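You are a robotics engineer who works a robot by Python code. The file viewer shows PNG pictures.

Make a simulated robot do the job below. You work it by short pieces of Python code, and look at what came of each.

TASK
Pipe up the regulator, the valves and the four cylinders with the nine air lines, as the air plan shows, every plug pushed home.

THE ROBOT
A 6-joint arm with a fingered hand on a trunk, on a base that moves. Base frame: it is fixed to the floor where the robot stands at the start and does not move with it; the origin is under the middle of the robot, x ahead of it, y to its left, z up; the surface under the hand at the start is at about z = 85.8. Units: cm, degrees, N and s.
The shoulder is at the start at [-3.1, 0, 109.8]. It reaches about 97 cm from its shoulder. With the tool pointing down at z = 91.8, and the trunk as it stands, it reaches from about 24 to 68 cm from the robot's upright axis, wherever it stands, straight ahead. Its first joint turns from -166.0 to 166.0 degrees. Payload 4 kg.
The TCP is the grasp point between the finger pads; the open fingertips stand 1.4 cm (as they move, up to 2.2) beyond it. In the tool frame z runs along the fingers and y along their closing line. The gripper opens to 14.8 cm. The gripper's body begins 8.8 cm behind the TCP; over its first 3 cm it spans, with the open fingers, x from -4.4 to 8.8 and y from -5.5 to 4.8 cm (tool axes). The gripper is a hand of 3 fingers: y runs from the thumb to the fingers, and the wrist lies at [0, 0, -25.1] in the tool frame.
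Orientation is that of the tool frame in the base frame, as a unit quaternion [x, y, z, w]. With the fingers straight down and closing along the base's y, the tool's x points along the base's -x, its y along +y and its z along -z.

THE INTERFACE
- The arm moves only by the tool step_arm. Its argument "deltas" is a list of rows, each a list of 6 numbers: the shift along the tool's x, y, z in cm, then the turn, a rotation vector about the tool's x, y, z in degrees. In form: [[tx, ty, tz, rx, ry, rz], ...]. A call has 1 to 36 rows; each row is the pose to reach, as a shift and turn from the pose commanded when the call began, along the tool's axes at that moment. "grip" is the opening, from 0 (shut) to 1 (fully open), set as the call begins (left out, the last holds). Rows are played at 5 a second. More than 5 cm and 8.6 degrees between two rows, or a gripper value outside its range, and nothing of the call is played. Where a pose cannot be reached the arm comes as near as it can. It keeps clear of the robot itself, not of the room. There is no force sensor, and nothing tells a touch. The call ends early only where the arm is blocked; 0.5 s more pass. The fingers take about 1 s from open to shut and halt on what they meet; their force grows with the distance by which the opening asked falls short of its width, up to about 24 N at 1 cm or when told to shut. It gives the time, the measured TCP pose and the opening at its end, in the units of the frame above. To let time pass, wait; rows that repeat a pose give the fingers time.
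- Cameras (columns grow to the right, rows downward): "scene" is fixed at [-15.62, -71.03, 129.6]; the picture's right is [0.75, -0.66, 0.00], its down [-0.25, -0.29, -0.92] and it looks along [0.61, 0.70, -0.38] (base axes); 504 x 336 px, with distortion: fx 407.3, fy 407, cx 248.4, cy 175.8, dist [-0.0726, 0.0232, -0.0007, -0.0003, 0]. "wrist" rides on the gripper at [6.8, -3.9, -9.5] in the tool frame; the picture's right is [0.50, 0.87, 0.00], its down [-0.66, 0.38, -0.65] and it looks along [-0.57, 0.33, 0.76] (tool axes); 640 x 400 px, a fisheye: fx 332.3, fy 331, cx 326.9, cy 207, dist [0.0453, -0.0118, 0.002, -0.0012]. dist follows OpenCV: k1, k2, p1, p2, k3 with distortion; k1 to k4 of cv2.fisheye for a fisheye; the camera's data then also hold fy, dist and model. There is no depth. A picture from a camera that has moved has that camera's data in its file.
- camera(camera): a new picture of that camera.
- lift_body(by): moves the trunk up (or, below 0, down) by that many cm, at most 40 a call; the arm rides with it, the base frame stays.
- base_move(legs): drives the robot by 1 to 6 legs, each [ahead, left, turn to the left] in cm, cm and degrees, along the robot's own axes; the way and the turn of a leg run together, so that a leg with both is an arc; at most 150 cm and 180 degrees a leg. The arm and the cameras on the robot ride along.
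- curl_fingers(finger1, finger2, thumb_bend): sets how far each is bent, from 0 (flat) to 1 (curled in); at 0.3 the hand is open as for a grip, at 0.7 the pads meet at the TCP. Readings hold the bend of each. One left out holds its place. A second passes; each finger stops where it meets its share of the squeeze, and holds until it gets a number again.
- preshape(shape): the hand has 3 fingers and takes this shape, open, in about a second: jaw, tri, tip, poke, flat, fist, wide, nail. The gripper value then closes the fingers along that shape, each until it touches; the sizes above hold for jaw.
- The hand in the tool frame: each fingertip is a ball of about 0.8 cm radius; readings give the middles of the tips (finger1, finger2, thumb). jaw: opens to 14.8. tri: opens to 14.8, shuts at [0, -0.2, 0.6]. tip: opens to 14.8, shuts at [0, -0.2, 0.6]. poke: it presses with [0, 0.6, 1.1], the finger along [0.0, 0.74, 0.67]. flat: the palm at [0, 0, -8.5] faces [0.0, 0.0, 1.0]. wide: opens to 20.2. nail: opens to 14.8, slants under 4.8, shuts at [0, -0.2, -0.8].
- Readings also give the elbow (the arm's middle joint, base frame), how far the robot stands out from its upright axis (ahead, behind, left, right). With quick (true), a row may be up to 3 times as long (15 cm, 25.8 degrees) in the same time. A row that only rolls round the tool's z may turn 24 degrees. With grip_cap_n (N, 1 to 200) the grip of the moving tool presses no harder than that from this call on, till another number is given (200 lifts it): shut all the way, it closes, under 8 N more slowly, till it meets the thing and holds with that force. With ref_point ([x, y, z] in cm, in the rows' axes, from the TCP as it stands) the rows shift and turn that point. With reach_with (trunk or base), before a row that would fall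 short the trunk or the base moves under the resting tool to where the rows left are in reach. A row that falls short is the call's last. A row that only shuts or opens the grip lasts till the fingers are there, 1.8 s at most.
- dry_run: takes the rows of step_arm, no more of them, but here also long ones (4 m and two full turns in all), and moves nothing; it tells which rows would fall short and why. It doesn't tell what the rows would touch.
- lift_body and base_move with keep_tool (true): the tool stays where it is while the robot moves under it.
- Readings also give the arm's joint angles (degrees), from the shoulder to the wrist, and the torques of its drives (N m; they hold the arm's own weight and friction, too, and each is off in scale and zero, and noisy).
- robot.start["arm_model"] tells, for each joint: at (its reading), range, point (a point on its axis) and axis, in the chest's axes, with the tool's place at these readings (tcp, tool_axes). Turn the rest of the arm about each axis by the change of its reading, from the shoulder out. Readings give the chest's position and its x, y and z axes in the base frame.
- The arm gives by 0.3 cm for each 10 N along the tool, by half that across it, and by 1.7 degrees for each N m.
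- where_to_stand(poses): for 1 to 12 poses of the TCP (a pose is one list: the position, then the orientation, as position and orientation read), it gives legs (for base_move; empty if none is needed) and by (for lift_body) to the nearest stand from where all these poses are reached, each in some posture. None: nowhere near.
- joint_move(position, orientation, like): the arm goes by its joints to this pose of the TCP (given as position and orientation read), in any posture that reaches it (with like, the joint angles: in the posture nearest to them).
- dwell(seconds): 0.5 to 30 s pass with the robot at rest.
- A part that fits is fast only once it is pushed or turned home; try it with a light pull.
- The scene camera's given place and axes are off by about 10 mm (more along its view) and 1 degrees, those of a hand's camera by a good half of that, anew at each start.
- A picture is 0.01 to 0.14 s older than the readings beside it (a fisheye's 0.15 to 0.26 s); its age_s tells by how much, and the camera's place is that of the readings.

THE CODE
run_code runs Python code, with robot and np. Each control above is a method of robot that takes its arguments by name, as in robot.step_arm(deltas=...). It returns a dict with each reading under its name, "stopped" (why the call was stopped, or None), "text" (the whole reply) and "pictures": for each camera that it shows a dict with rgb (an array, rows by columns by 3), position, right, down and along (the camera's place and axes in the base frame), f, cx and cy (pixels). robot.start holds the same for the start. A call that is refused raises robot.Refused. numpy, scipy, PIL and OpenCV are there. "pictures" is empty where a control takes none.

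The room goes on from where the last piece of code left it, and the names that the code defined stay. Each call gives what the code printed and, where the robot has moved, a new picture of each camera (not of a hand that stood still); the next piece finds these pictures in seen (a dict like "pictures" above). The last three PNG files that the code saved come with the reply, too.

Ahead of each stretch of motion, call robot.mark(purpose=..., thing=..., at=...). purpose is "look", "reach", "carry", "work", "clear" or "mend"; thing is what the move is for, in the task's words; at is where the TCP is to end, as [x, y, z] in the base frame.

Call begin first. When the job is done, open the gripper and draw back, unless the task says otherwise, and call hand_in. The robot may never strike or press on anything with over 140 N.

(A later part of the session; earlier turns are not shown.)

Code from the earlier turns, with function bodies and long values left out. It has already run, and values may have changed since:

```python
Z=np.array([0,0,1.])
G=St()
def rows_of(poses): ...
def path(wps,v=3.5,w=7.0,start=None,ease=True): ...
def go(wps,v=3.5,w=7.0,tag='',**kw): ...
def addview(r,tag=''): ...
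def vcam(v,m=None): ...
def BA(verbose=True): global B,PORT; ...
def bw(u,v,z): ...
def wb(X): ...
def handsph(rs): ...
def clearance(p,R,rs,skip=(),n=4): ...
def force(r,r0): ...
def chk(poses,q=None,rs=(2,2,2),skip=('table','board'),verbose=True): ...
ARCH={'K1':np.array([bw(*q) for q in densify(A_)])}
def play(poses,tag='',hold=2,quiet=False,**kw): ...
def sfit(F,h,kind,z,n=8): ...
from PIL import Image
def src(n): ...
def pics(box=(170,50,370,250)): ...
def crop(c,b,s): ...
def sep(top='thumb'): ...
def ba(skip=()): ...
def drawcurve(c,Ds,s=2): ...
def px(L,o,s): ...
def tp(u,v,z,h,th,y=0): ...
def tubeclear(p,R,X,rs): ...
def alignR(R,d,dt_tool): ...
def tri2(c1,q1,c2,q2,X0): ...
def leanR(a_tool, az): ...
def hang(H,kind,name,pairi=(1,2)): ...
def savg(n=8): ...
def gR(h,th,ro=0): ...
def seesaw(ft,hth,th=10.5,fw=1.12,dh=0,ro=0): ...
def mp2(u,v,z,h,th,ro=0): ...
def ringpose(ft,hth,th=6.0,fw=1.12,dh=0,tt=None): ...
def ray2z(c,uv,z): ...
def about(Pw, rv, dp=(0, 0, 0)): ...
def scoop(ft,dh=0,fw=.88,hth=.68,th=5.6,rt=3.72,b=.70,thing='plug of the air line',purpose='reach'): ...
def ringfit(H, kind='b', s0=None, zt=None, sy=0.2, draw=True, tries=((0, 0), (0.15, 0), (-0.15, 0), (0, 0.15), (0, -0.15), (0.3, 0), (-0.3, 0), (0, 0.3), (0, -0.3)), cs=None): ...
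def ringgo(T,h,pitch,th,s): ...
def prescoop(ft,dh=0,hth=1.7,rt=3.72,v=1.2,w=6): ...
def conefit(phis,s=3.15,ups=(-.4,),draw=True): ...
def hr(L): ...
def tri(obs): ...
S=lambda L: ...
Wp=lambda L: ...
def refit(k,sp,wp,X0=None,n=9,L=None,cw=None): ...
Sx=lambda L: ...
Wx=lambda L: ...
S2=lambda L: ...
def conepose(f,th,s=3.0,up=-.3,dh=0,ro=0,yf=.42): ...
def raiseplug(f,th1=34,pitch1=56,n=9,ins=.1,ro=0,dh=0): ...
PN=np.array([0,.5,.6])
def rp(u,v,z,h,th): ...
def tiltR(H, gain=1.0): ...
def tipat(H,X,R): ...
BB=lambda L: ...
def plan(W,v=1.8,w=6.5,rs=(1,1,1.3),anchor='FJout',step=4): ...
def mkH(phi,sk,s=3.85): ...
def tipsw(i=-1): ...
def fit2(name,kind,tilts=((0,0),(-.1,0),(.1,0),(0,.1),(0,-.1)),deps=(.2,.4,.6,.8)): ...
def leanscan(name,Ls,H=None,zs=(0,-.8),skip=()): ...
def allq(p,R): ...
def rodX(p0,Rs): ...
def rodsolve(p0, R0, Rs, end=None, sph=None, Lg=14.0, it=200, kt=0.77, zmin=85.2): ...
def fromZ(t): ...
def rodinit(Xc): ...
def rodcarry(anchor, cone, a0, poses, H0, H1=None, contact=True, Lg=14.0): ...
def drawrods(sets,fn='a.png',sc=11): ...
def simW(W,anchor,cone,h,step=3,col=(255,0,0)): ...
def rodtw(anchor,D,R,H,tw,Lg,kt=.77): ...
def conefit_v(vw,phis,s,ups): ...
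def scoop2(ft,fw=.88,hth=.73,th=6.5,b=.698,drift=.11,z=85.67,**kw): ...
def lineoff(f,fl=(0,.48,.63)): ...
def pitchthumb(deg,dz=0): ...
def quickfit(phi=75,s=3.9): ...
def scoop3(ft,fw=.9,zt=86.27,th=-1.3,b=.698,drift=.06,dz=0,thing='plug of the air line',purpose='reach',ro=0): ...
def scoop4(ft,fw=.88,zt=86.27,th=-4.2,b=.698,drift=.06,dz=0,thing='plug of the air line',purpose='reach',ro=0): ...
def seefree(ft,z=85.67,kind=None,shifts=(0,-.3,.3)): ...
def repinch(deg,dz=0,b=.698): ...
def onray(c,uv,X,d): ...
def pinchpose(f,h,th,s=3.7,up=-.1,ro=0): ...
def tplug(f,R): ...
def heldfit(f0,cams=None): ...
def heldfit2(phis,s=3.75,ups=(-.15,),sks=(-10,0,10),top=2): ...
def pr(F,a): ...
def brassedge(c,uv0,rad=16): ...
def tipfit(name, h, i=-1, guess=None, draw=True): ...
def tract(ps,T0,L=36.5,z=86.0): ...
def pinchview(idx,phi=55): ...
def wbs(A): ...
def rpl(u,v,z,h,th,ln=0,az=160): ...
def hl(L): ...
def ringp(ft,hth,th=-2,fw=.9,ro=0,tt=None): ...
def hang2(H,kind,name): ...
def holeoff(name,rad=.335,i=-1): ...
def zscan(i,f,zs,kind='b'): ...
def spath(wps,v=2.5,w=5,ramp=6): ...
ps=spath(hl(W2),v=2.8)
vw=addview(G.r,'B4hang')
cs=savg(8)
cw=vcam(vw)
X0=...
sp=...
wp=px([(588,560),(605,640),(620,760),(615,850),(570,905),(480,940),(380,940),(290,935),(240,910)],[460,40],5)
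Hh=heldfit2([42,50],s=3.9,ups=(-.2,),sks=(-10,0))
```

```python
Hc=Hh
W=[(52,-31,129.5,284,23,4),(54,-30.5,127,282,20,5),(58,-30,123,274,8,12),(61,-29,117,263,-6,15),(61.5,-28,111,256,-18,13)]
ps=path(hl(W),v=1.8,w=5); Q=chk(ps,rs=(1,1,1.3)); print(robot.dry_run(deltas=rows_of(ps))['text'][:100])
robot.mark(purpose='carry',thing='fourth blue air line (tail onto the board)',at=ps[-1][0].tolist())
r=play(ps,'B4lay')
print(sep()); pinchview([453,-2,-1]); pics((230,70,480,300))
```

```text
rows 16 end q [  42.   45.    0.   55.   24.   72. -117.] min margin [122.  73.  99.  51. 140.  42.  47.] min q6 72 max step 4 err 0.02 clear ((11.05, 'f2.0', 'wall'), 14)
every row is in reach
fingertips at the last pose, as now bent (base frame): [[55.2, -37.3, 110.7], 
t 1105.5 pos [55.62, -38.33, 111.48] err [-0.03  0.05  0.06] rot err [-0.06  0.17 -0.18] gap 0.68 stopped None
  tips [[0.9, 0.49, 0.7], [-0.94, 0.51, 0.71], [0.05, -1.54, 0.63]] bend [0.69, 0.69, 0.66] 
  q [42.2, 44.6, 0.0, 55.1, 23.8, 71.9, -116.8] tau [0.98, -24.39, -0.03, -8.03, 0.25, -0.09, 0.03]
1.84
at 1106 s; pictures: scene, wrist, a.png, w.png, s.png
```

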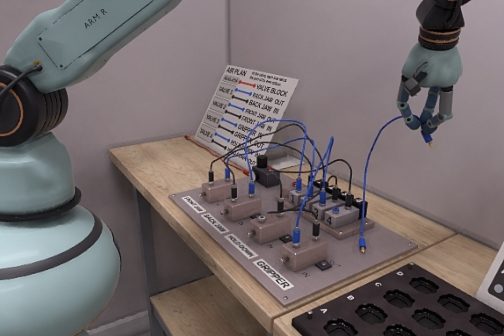

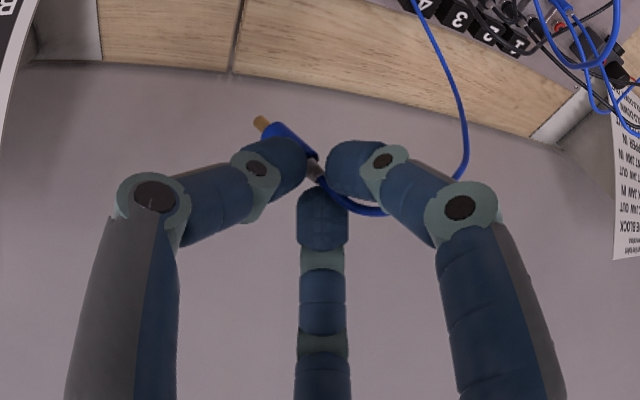

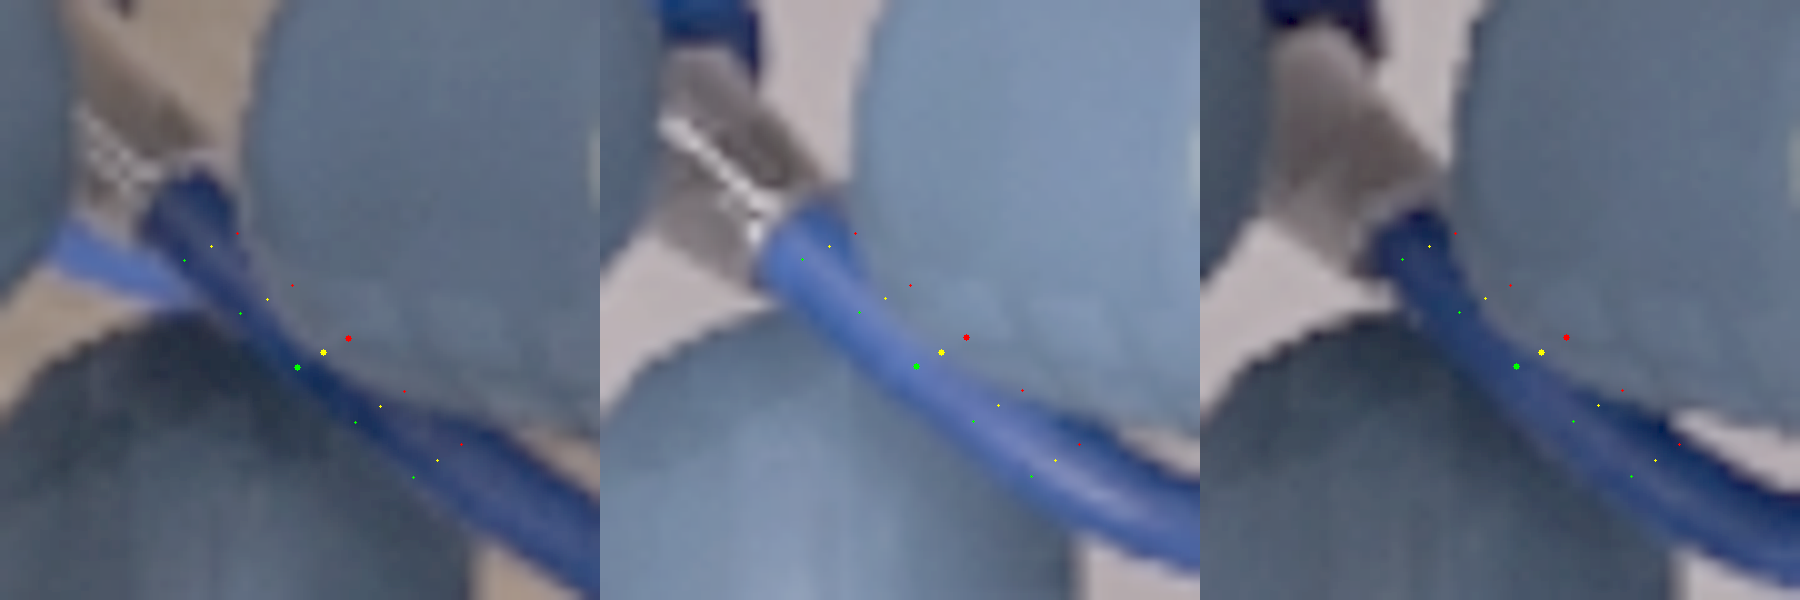

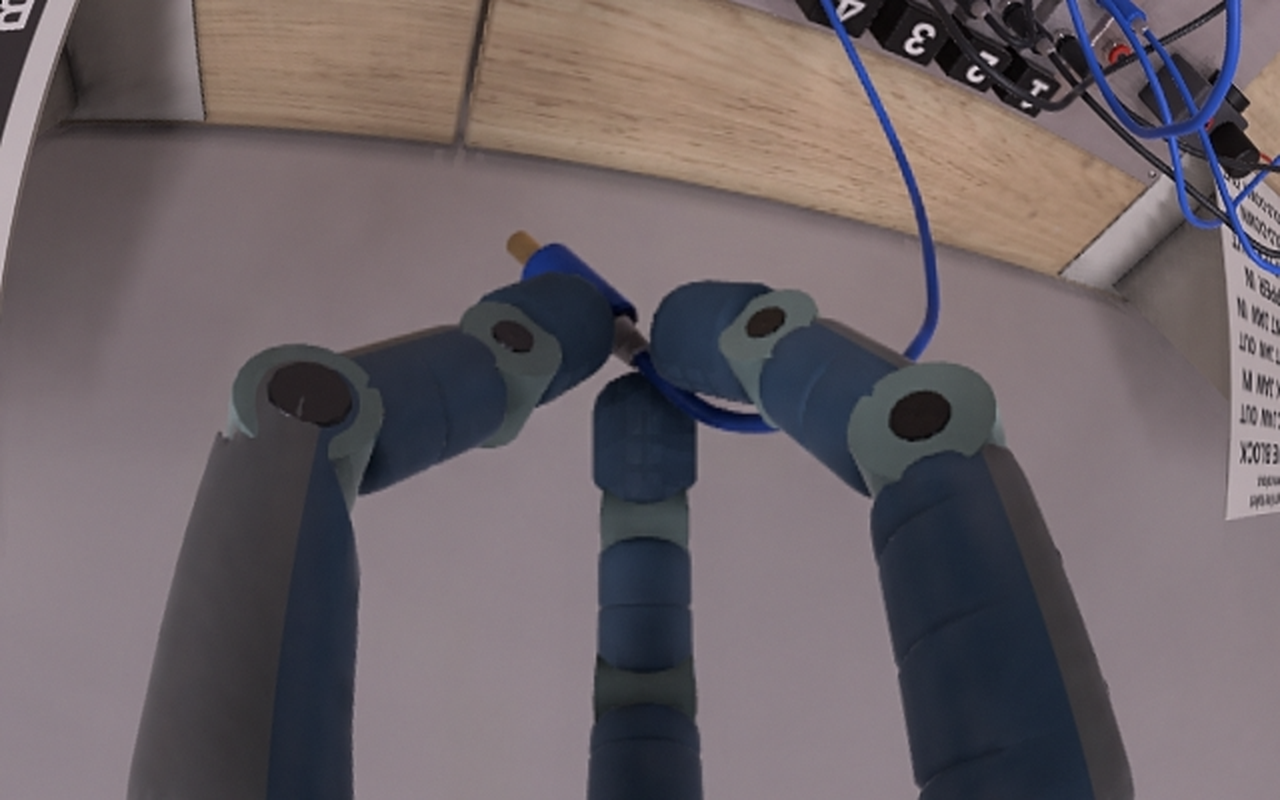

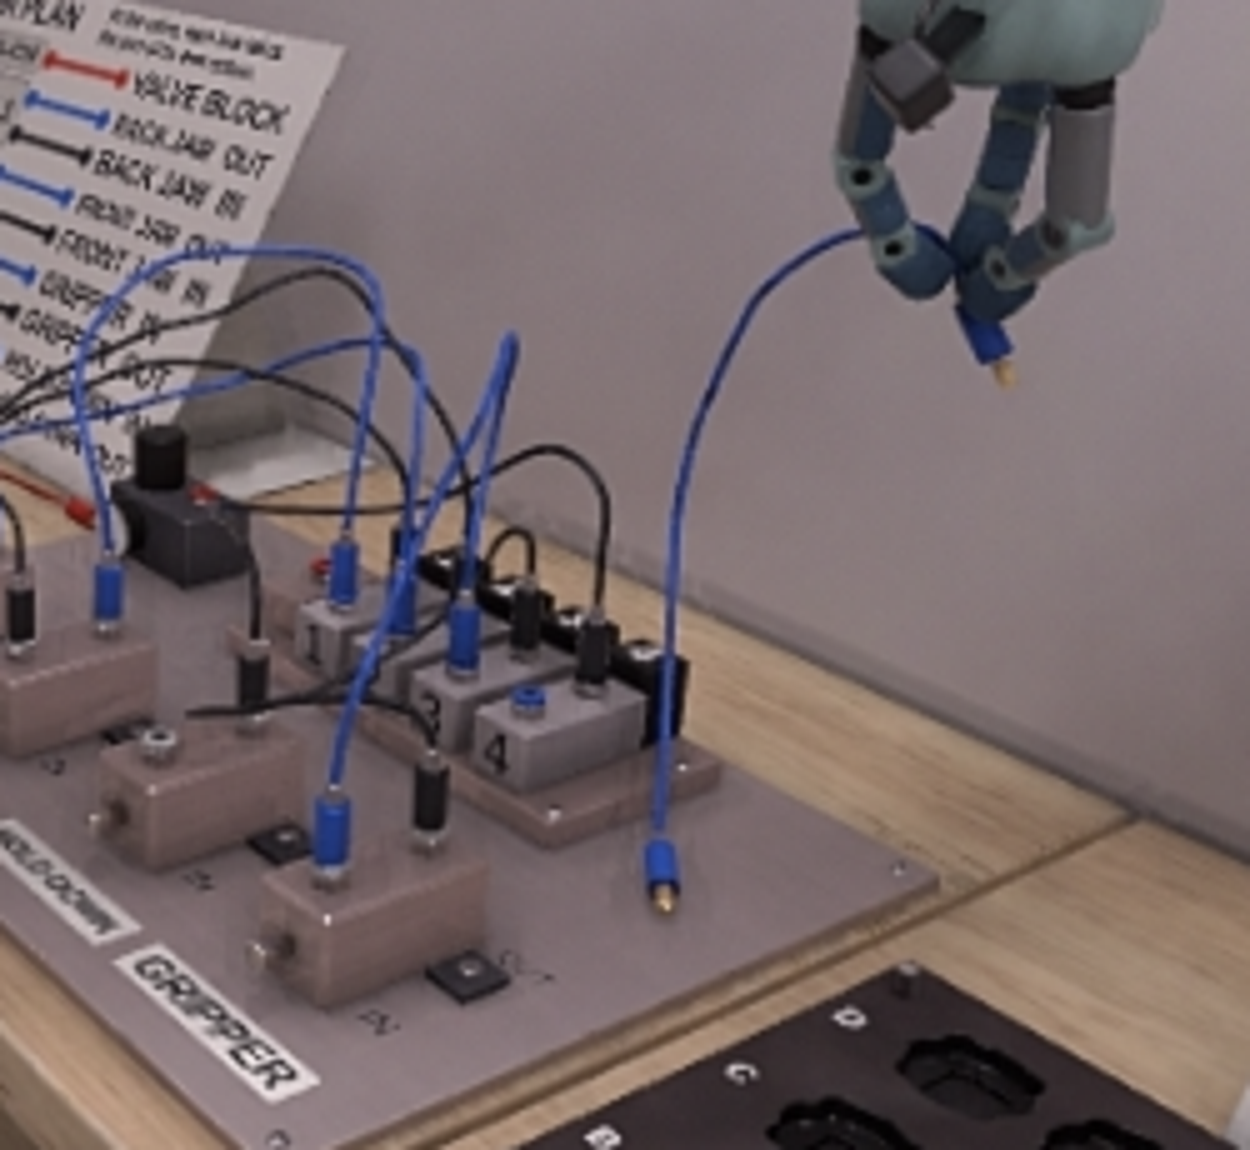

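```python
ft=sfit(ray2z(savg(4),px([663,892],[230,70],5),86.43),222,'b',86.43)
Hh=heldfit2([42,50],s=3.9,ups=(-.2,),sks=(-10,0)); print(Hh['a'])
def allarch(p,R,rs=(1,1,1.4),keys=('B3','K4')):
    S,N=handsph(rs); X=p+R.apply(S[:,:3]); o={}
    for k in keys:
        d=np.linalg.norm(X[:,None]-ARCH[k][None],axis=2).min(1)-S[:,3]-.2
        for n_,dd in zip(N,d):
            if dd<.8: o[k+':'+n_]=min(o.get(k+':'+n_,9),round(float(dd),1))
    return o
for L in (250,260,270,280):
    R=leanR(Hh['a'],L)
    print(L,[allarch(PORT['v4b']+Z*z-R.apply(Hh['F']+Hh['a']*1.2),R) for z in (2.5,1,-1.2)],clearance(PORT['v4b']-Z*1.2-R.apply(Hh['F']+Hh['a']*1.2),R,(1,1,1.4),skip=('c_v4b',),n=1))
```

```text
scene: F [ 52.82 -25.58  86.43] heading -132 [40] 0.21
phi 42.2 skew -8.8 | along -4.01 up -0.02 side 0.03 n [36] rms 0.31
phi 42.0 skew -8.9 | along -4.01 up -0.03 side 0.04 n [35] rms 0.35
[-0.15 -0.66  0.73]
250 [{'B3:f1.0': -0.3, 'B3:cam': 0.6}, {'B3:f1.0': 0.5, 'B3:cam': -0.4, 'K4:f2.1': 0.4, 'K4:f2.2': 0.4}, {'B3:cam': -0.8, 'K4:f2.1': -0.1, 'K4:f2.2': -0.1}] [(1.4, 'f2.2', 'P_v4k')]
260 [{'B3:f1.0': 0.5}, {'K4:f2.1': 0.0, 'K4:f2.2': 0.0}, {'K4:f2.1': -0.5, 'K4:f2.2': -0.5}] [(1.22, 'f2.2', 'P_v4k')]
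270 [{'K4:f2.1': 0.6, 'K4:f2.2': 0.6}, {'K4:f2.1': -0.4, 'K4:f2.2': -0.4}, {'K4:f2.1': -0.9, 'K4:f2.2': -0.9}] [(1.07, 'f2.2', 'P_v4k')]
280 [{'K4:f2.1': 0.4, 'K4:f2.2': 0.4}, {'K4:f2.1': -0.6, 'K4:f2.2': -0.6}, {'K4:f2.0': 0.6, 'K4:f2.1': -1.1, 'K4:f2.2': -0.7}] [(1.03, 'f2.2', 'P_v4k')]
at 1106 s; pictures: c.png, a.png
```

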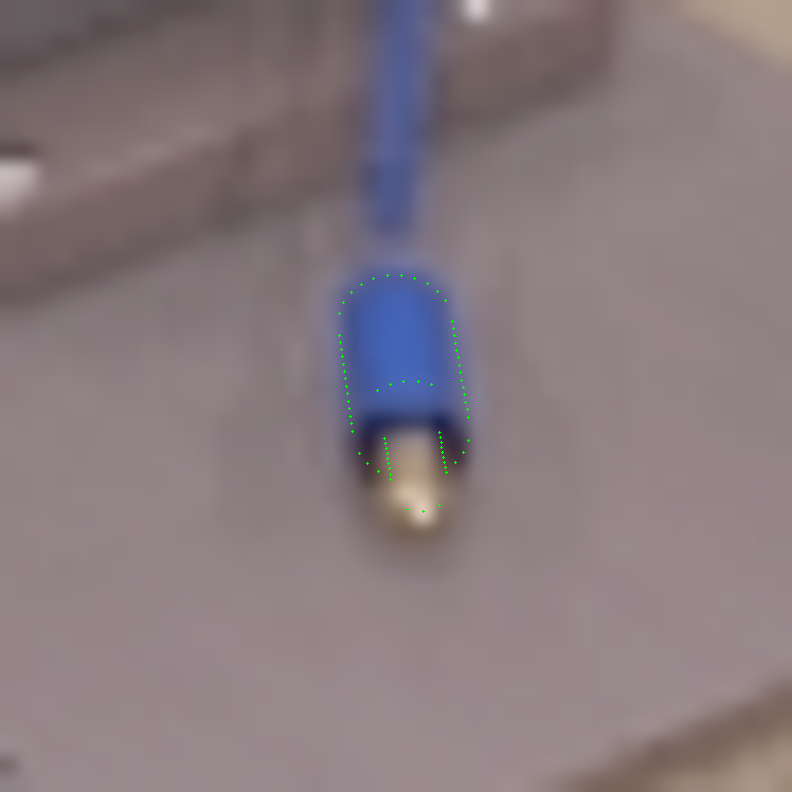

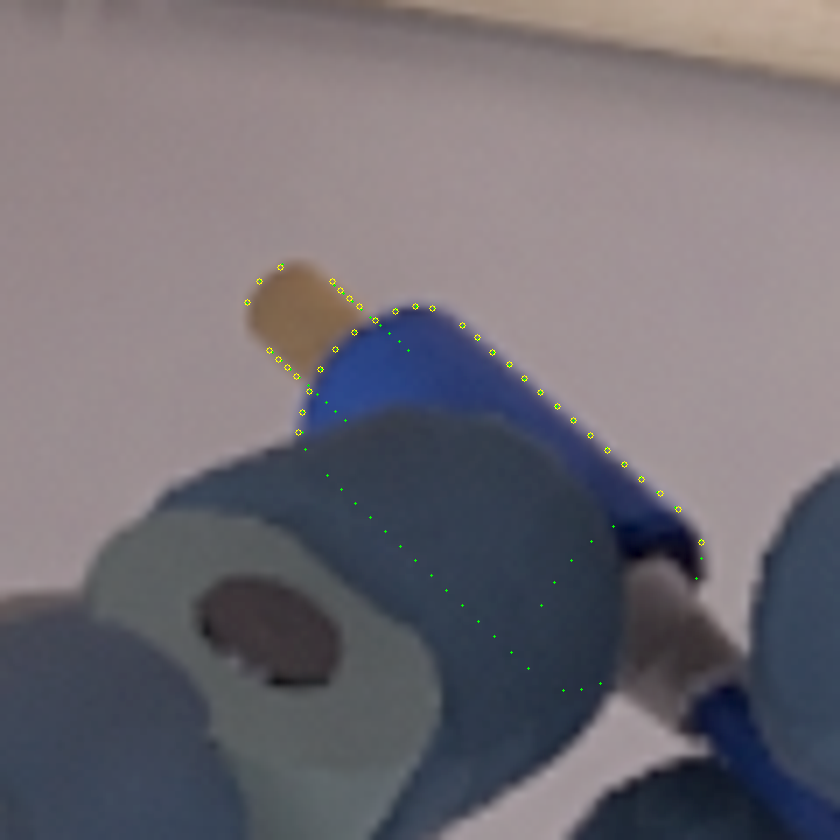

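```python
P=PORT['v4b']; R=leanR(Hh['a'],260); gl=(P+Z*2.8+bw(0,-.2,0)-R.apply(Hh['F']+Hh['a']*1.2),R)
ps=path(hl([(61,-27,104.5,252,-30,8),(56.5,-22.5,100.5,250,-40,2)])+[gl],v=1.5,w=5); Q=chk(ps,rs=(1,1,1.3))
for p,R_ in ps[::2]: print(wb(p+R_.apply(PN)),allarch(p,R_), end=' | ')
robot.mark(purpose='carry',thing='fourth blue air line, plug for valve 4',at=ps[-1][0].tolist())
r=play(ps,'B4hov')
print(sep()); pinchview([-2,-1]); Image.open('a.png').save('b.png')
Hh=heldfit2([38,46],s=3.9,ups=(-.2,),sks=(-10,0))
ba(); H=hang2(Hh,'b','v4b')
pics((230,70,480,300))
```

```text
rows 16 end q [  44.   50.    0.   76.   42.   77. -121.] min margin [118.  65.  99.  52. 121.  38.  46.] min q6 72 max step 3 err 0.01 clear ((4.5, 'f2.2', 'P_v4k'), 15)
[ 61.49 -27.98 110.24] {} | [ 61.37 -27.71 107.51] {} | [ 61.06 -27.11 104.85] {} | [ 59.87 -25.88 102.76] {} | [ 58.06 -24.22 101.42] {} | [ 56.34 -22.28 100.4 ] {} | [ 54.88 -20.03  99.58] {} | [ 53.59 -17.59  99.06] {'B3:f1.0': 0.6} | t 1109.3 pos [49.5, -26.24, 99.0] err [ 0.11  0.07 -0.1 ] rot err [ 0.26  0.11 -0.2 ] gap 0.66 stopped None
  tips [[0.9, 0.49, 0.7], [-0.94, 0.51, 0.71], [-0.03, -1.54, 0.56]] bend [0.69, 0.69, 0.66] 
  q [43.7, 49.7, 0.0, 76.1, 42.5, 77.1, -121.1] tau [1.33, -23.32, -0.08, -6.14, 0.44, 0.49, 0.05]
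1.84
phi 47.0 skew -12.6 | along -4.02 up 0.07 side 0.04 n [30] rms 0.39
phi 47.0 skew -12.6 | along -4.02 up 0.07 side 0.04 n [30] rms 0.39
128 tip-port [ 0.09 -0.63  2.98] axis [ 0.05 -0.07 -1.  ] [29, 19] 0.40 along 3.79
128 tip-port [ 0.09 -0.63  2.98] axis [ 0.05 -0.07 -1.  ] [29, 19] 0.40 along 3.80
127 tip-port [ 0.08 -0.63  2.99] axis [ 0.05 -0.07 -1.  ] [29, 19] 0.40 along 3.78
at 1110 s; pictures: scene, wrist, a.png, w.png, s.png
```

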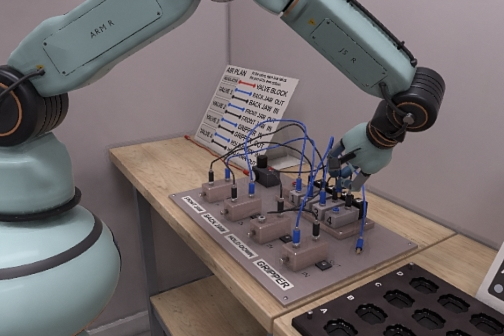

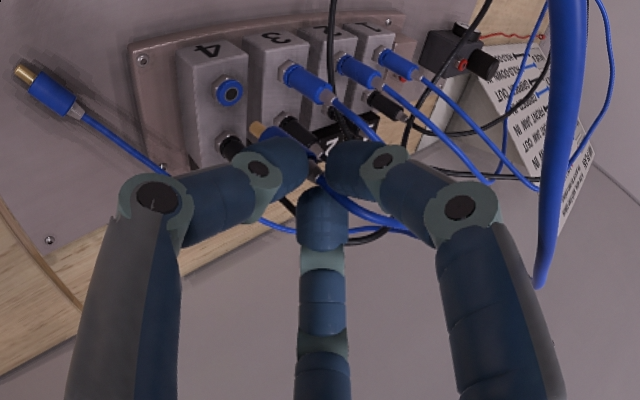

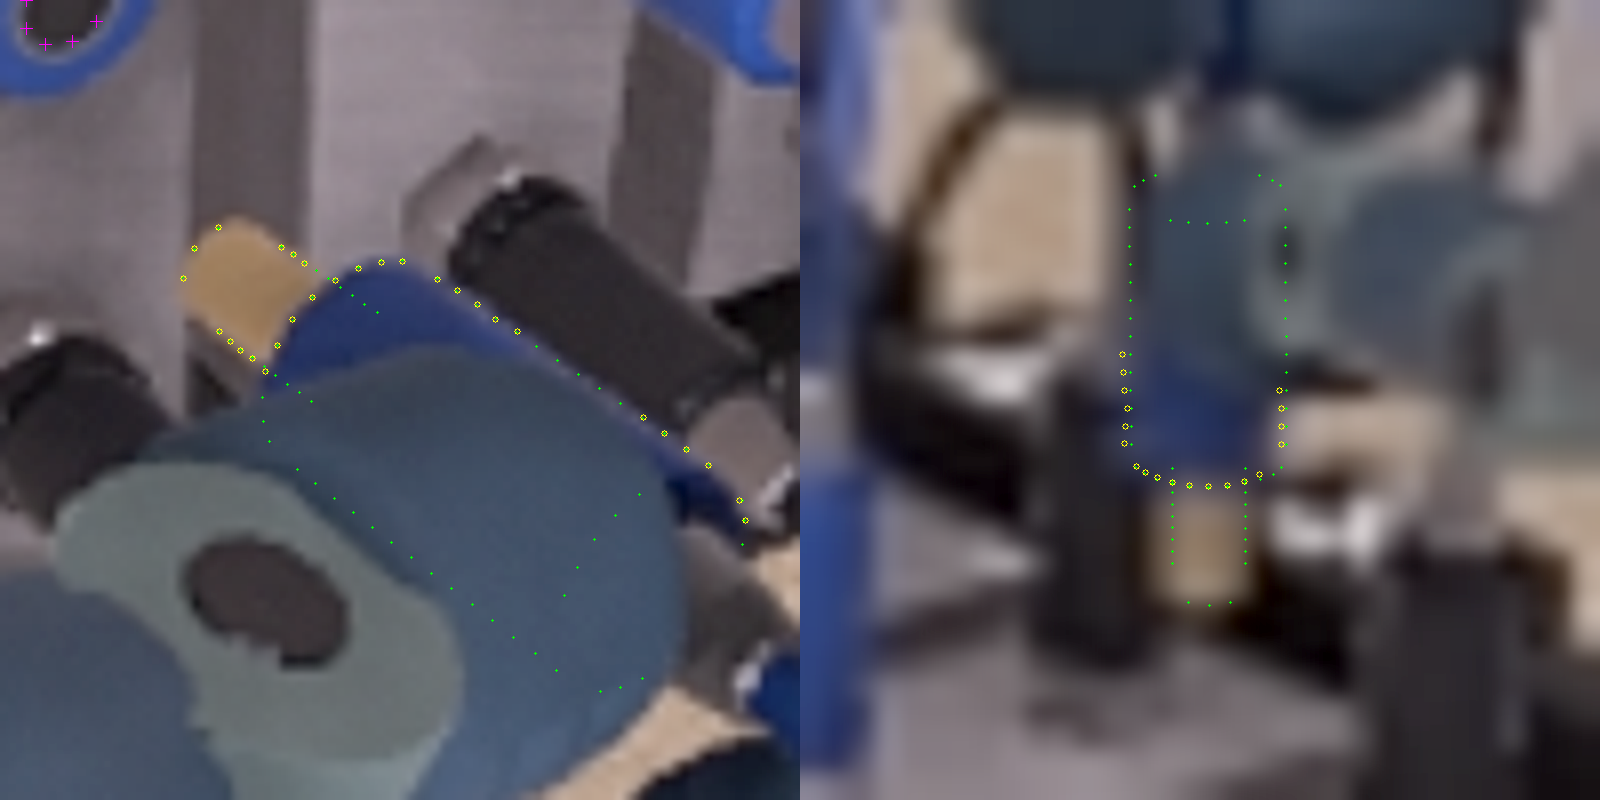

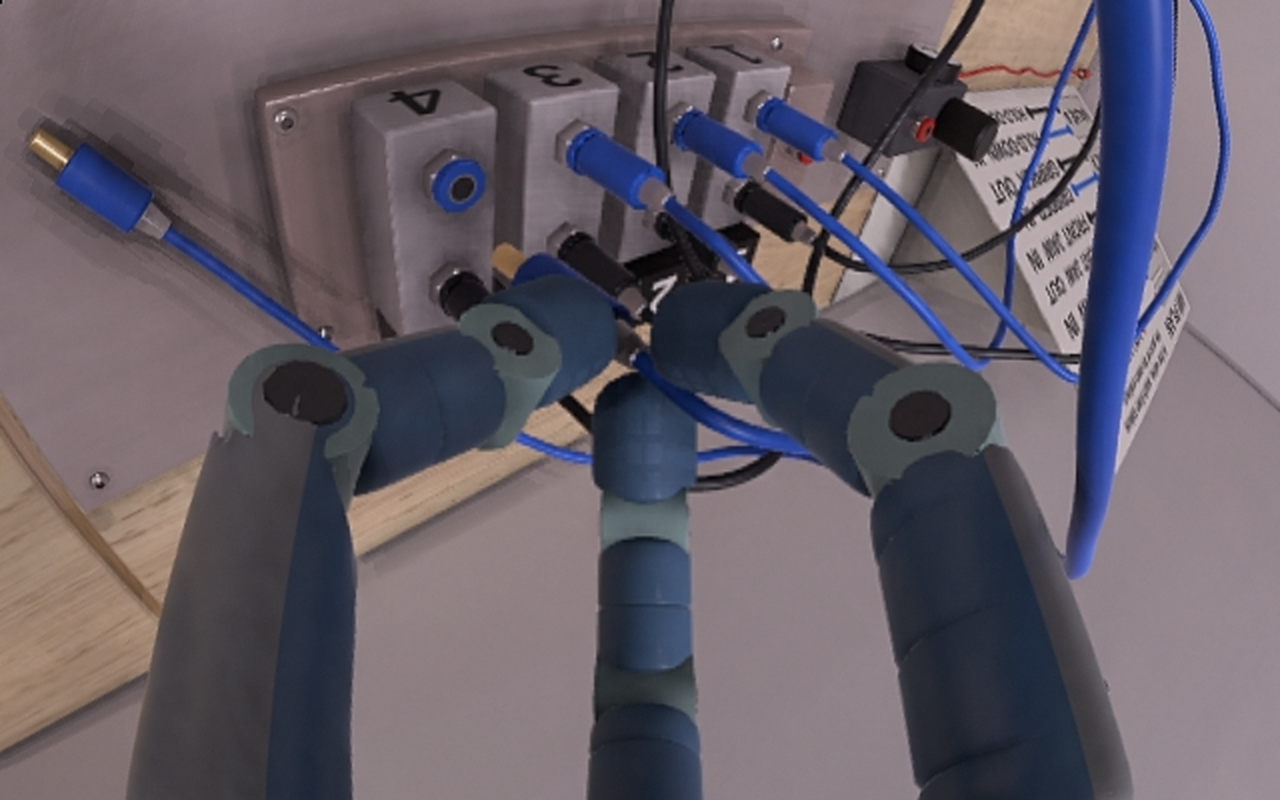

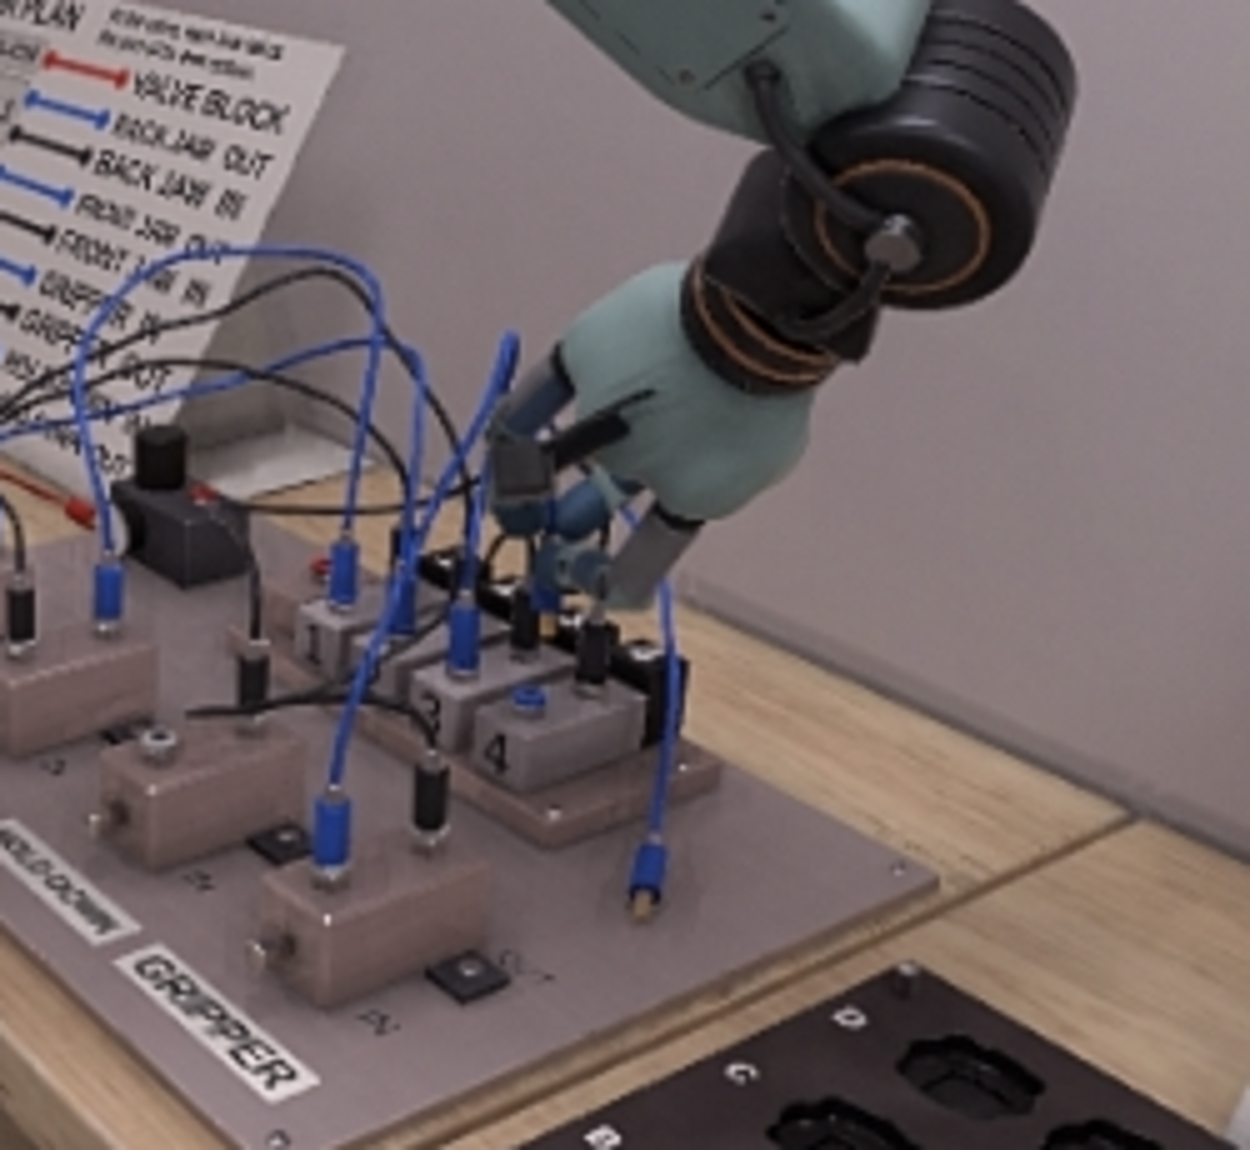

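```python
R1=tiltR(H,.9); g=tipat(H,P+Z*.95,R1)
ps=path([g],v=1.0,w=4); print([allarch(*x) for x in ps[-1:]])
robot.mark(purpose='carry',thing='fourth blue air line, plug into valve 4',at=ps[-1][0].tolist())
r=play(ps,'B4p1'); rfree=r
ba(); o=holeoff('v4b')
Hh=heldfit2([40,48],s=3.9,ups=(-.2,),sks=(-12,-4))
H=hang2(Hh,'b','v4b')
fl=tipsw()[:2].mean(0)-P; print(wb(fl))
for h in (.9,1.1): tipfit('v4b',h,guess=H)
```

```text
[{'K4:f2.1': -0.3, 'K4:f2.2': -0.3}]
t 1111.7 pos [49.5, -26.01, 97.05] err [-0.1   0.04 -0.  ] rot err [-0.09  0.13 -0.02] gap 0.67 stopped None
  tips [[0.9, 0.49, 0.7], [-0.94, 0.51, 0.71], [-0.03, -1.54, 0.56]] bend [0.69, 0.69, 0.67] 
  q [43.7, 54.4, 0.0, 72.0, 43.1, 80.5, -119.4] tau [1.72, -25.05, -0.01, -5.82, 0.48, 0.53, 0.07]
hole off [ 0.02 -0.02  0.  ] 36 rms 0.33
phi 43.8 skew -13.8 | along -4.11 up 0.10 side 0.03 n [25] rms 0.28
phi 44.1 skew -13.6 | along -4.07 up 0.08 side 0.04 n [26] rms 0.36
131 tip-port [0.15 0.16 0.92] axis [ 0.03  0.02 -1.  ] [26, 21] 0.32 along 3.89
130 tip-port [0.16 0.16 0.91] axis [ 0.03  0.02 -1.  ] [26, 21] 0.32 along 3.90
129 tip-port [0.15 0.16 0.91] axis [ 0.03  0.02 -1.  ] [26, 20] 0.32 along 3.90
[0.18 0.16 6.01]
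tip-port [0.15 0.16 0.9 ] 14 rms 0.29 f-line [0.18 0.16 6.01]
tip-port [0.   0.03 1.1 ] 14 rms 0.26 f-line [0.18 0.16 6.01]
at 1112 s; pictures: scene, wrist, a.png, b.png
```

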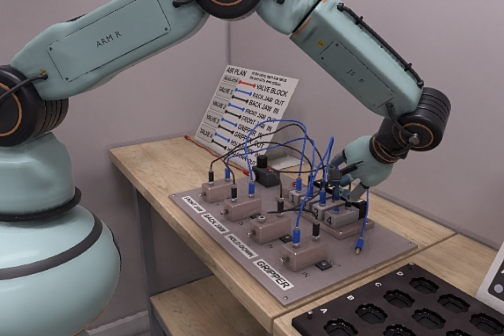

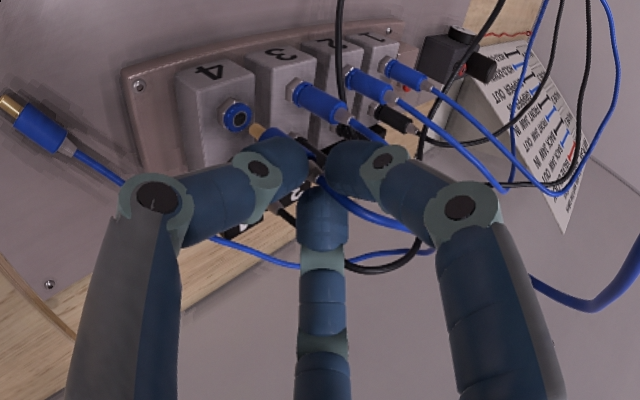

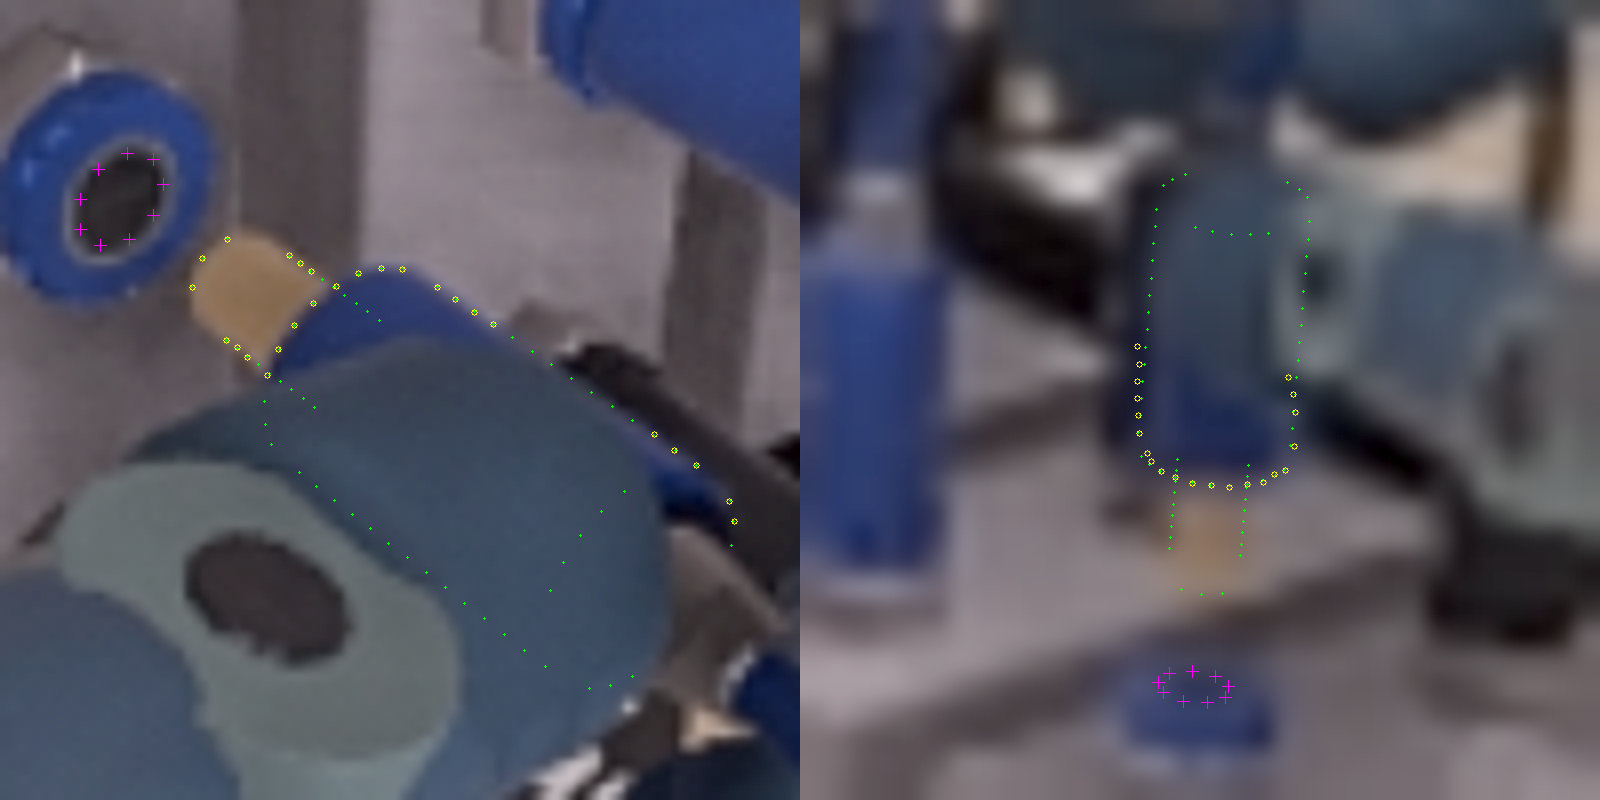

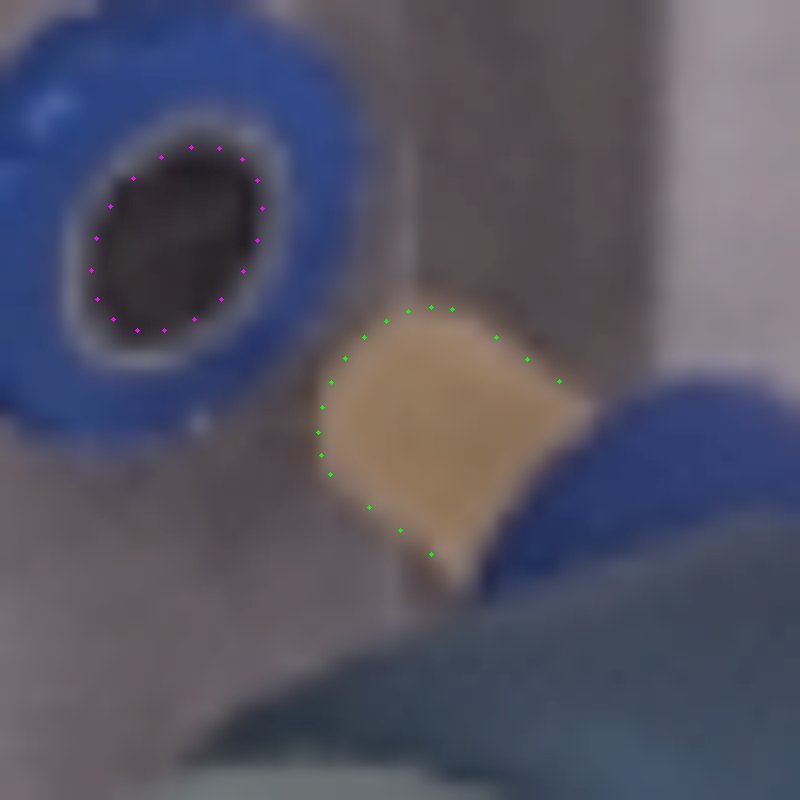

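```python
r=go([(G.p+bw(-.12,-.17,-.63),G.R)],v=.5,tag='B4p03')
ba(['v4b']); o=holeoff('v4b')
fl=tipsw()[:2].mean(0)-P; print(wb(fl-o))
print(wb(tipfit('v4b',fl[2]-5.12,guess=H)-o))
Hh=heldfit2([40,48],s=4.0,ups=(-.2,),sks=(-12,-4))
H=hang2(Hh,'b','v4b')
```

```text
t 1112.6 pos [49.27, -26.15, 96.44] err [-0.19  0.05  0.02] rot err [-0.09  0.13 -0.02] gap 0.67 stopped None
  tips [[0.9, 0.49, 0.7], [-0.94, 0.51, 0.71], [-0.03, -1.54, 0.56]] bend [0.69, 0.69, 0.67] 
  q [43.9, 54.9, 0.0, 72.3, 43.1, 80.1, -120.0] tau [1.29, -25.15, 0.06, -5.64, 0.47, 0.43, 0.03]
hole off [ 0.03 -0.    0.  ] 21 rms 0.27
[-0.03  0.03  5.38]
tip-port [-0.03  0.04  0.26] 17 rms 0.15 f-line [0.   0.02 5.38]
[-0.06  0.05  0.26]
phi 43.8 skew -13.6 | along -4.10 up 0.09 side 0.04 n [25] rms 0.34
phi 43.8 skew -13.6 | along -4.10 up 0.09 side 0.04 n [25] rms 0.35
113 tip-port [-0.08 -0.    0.34] axis [ 0.04  0.03 -1.  ] [25, 20] 0.40 along 3.83
113 tip-port [-0.08 -0.    0.34] axis [ 0.04  0.03 -1.  ] [25, 20] 0.40 along 3.83
113 tip-port [-0.08 -0.    0.34] axis [ 0.04  0.03 -1.  ] [25, 20] 0.40 along 3.83
at 1113 s; pictures: scene, wrist, b.png, a.png
```

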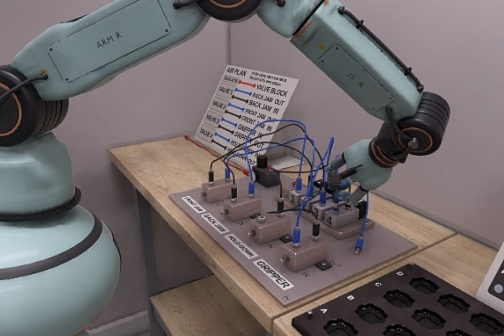

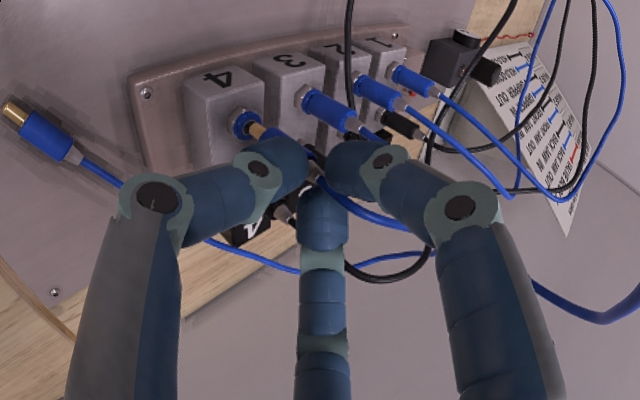

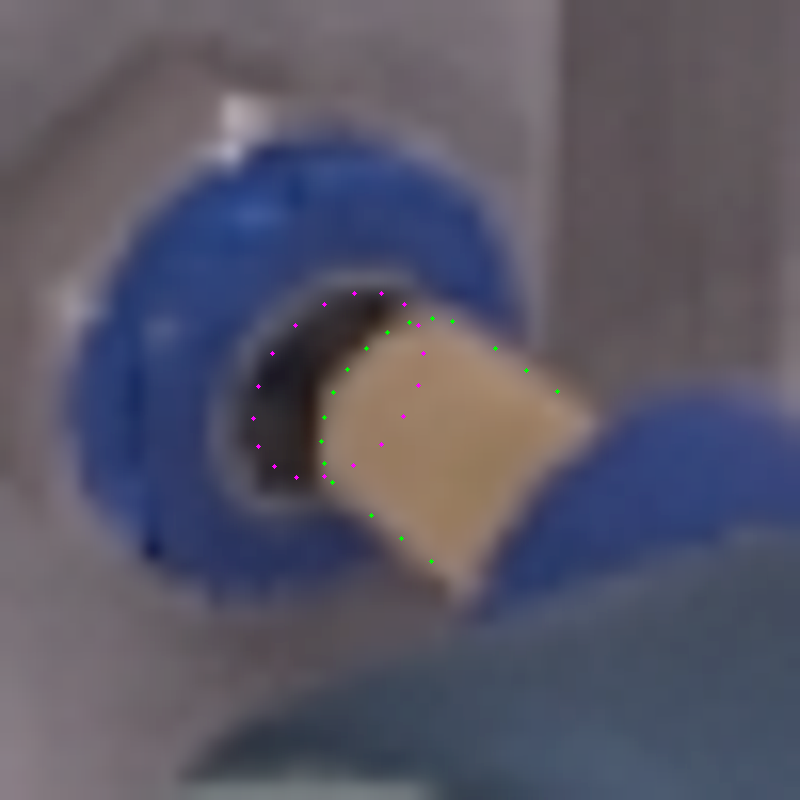

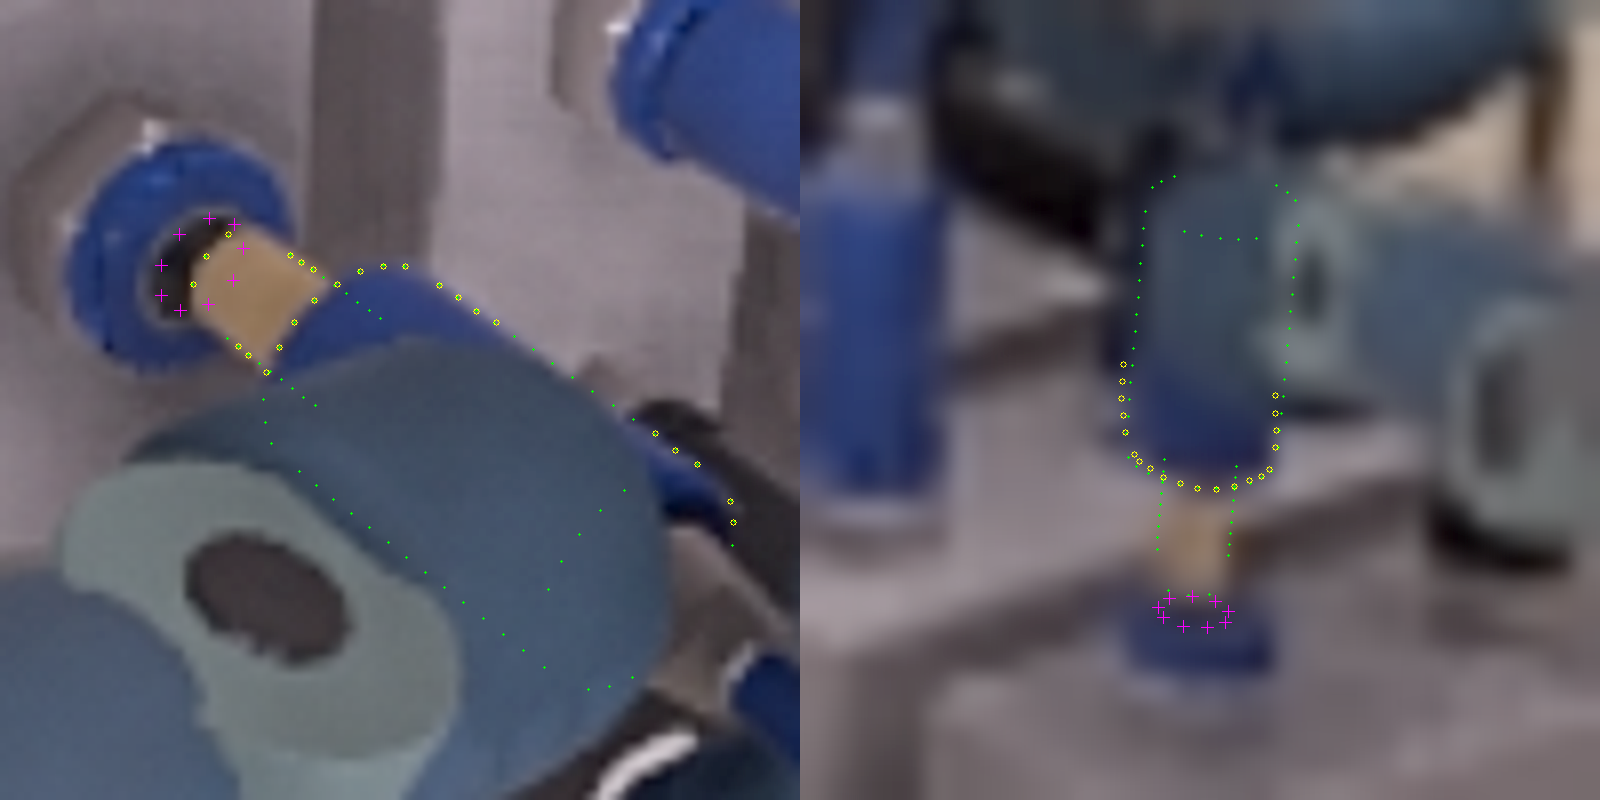

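```python
rfree=G.r
robot.mark(purpose='work',thing='fourth blue air line, push plug into valve 4',at=(G.p-Z*1.5).tolist())
r=go([(G.p+bw(.06,-.02,-.15),G.R),(G.p+bw(.07,-.02,-.46),G.R)],v=.25,tag='B4in0')
ba(['v4b'])
fl=tipsw()[:2].mean(0)-P; print(wb(fl),force(G.r,rfree),sep())
Hh=heldfit2([40,48],s=4.0,ups=(-.2,),sks=(-12,-4))
```

```text
t 1114.0 pos [49.48, -26.03, 95.99] err [-0.04  0.2   0.03] rot err [-0.09  0.13 -0.02] gap 0.74 stopped None
  tips [[0.9, 0.49, 0.7], [-0.94, 0.51, 0.71], [0.0, -1.51, 0.47]] bend [0.69, 0.69, 0.65] 
  q [43.8, 55.4, 0.0, 72.0, 43.2, 79.9, -120.1] tau [1.06, -25.1, -0.08, -5.73, 0.47, 0.47, 0.02]
[0.16 0.08 4.9 ] [ 0.03 -0.21 -0.01] 1.84
phi 44.5 skew -13.6 | along -4.04 up 0.10 side 0.02 n [17] rms 0.32
phi 45.3 skew -13.3 | along -4.00 up 0.11 side 0.02 n [17] rms 0.34
at 1114 s; pictures: scene, wrist, a.png
```

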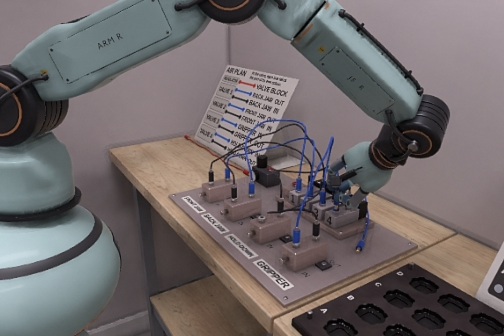

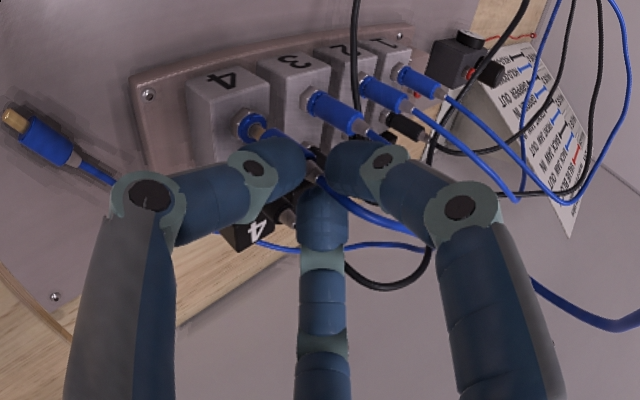

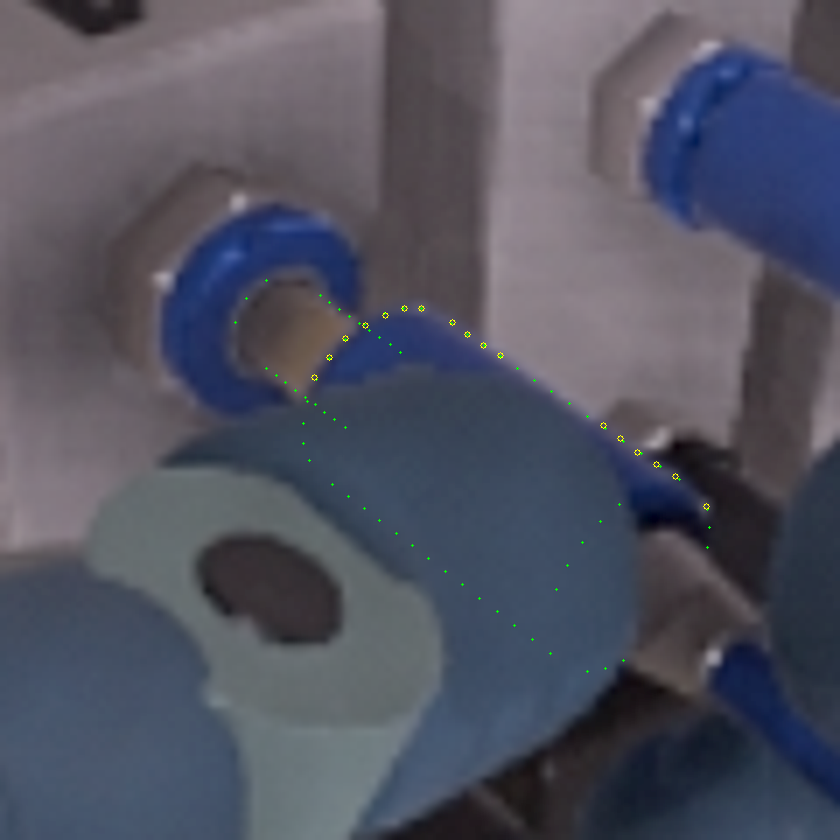

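```python
r=go([(G.p+bw(-.05,-.03,-1.05),G.R)],v=.35,tag='B4in1')
ba(['v4b'])
fl=tipsw()[:2].mean(0)-P; print(wb(fl),force(G.r,rfree),sep())
q=fit2('v4b','b'); pics((270,110,420,280))
```

```text
t 1116.0 pos [49.43, -26.37, 95.22] err [-0.04 -0.12  0.31] rot err [-0.12  0.03 -0.07] gap 0.57 stopped None
  tips [[0.85, 0.27, 0.65], [-0.8, 0.26, 0.6], [0.07, -1.67, 0.57]] bend [0.7, 0.7, 0.67] 
  q [43.9, 56.3, 0.0, 71.7, 43.3, 79.5, -120.7] tau [1.51, -20.86, 0.04, -3.97, -0.58, -0.45, 0.08]
[-0.04 -0.29  3.94] [0.89 0.22 7.32] 1.65
37 F [ 0.06 -0.02  0.54] a [-0.04 -0.04 -1.  ] [12, 6] 0.41
36 F [ 0.05 -0.04  0.56] a [-0.02 -0.02 -1.  ] [12, 5] 0.40
35 F [-0.06 -0.13  0.73] a [ 0.12  0.13 -0.98] [11, 6] 0.37
tips [array([-0.79, -0.  ,  4.1 ]), array([ 0.72, -0.58,  3.77]), array([-0.82, -1.52,  2.66])]
at 1116 s; pictures: scene, wrist, a.png, w.png, s.png
```

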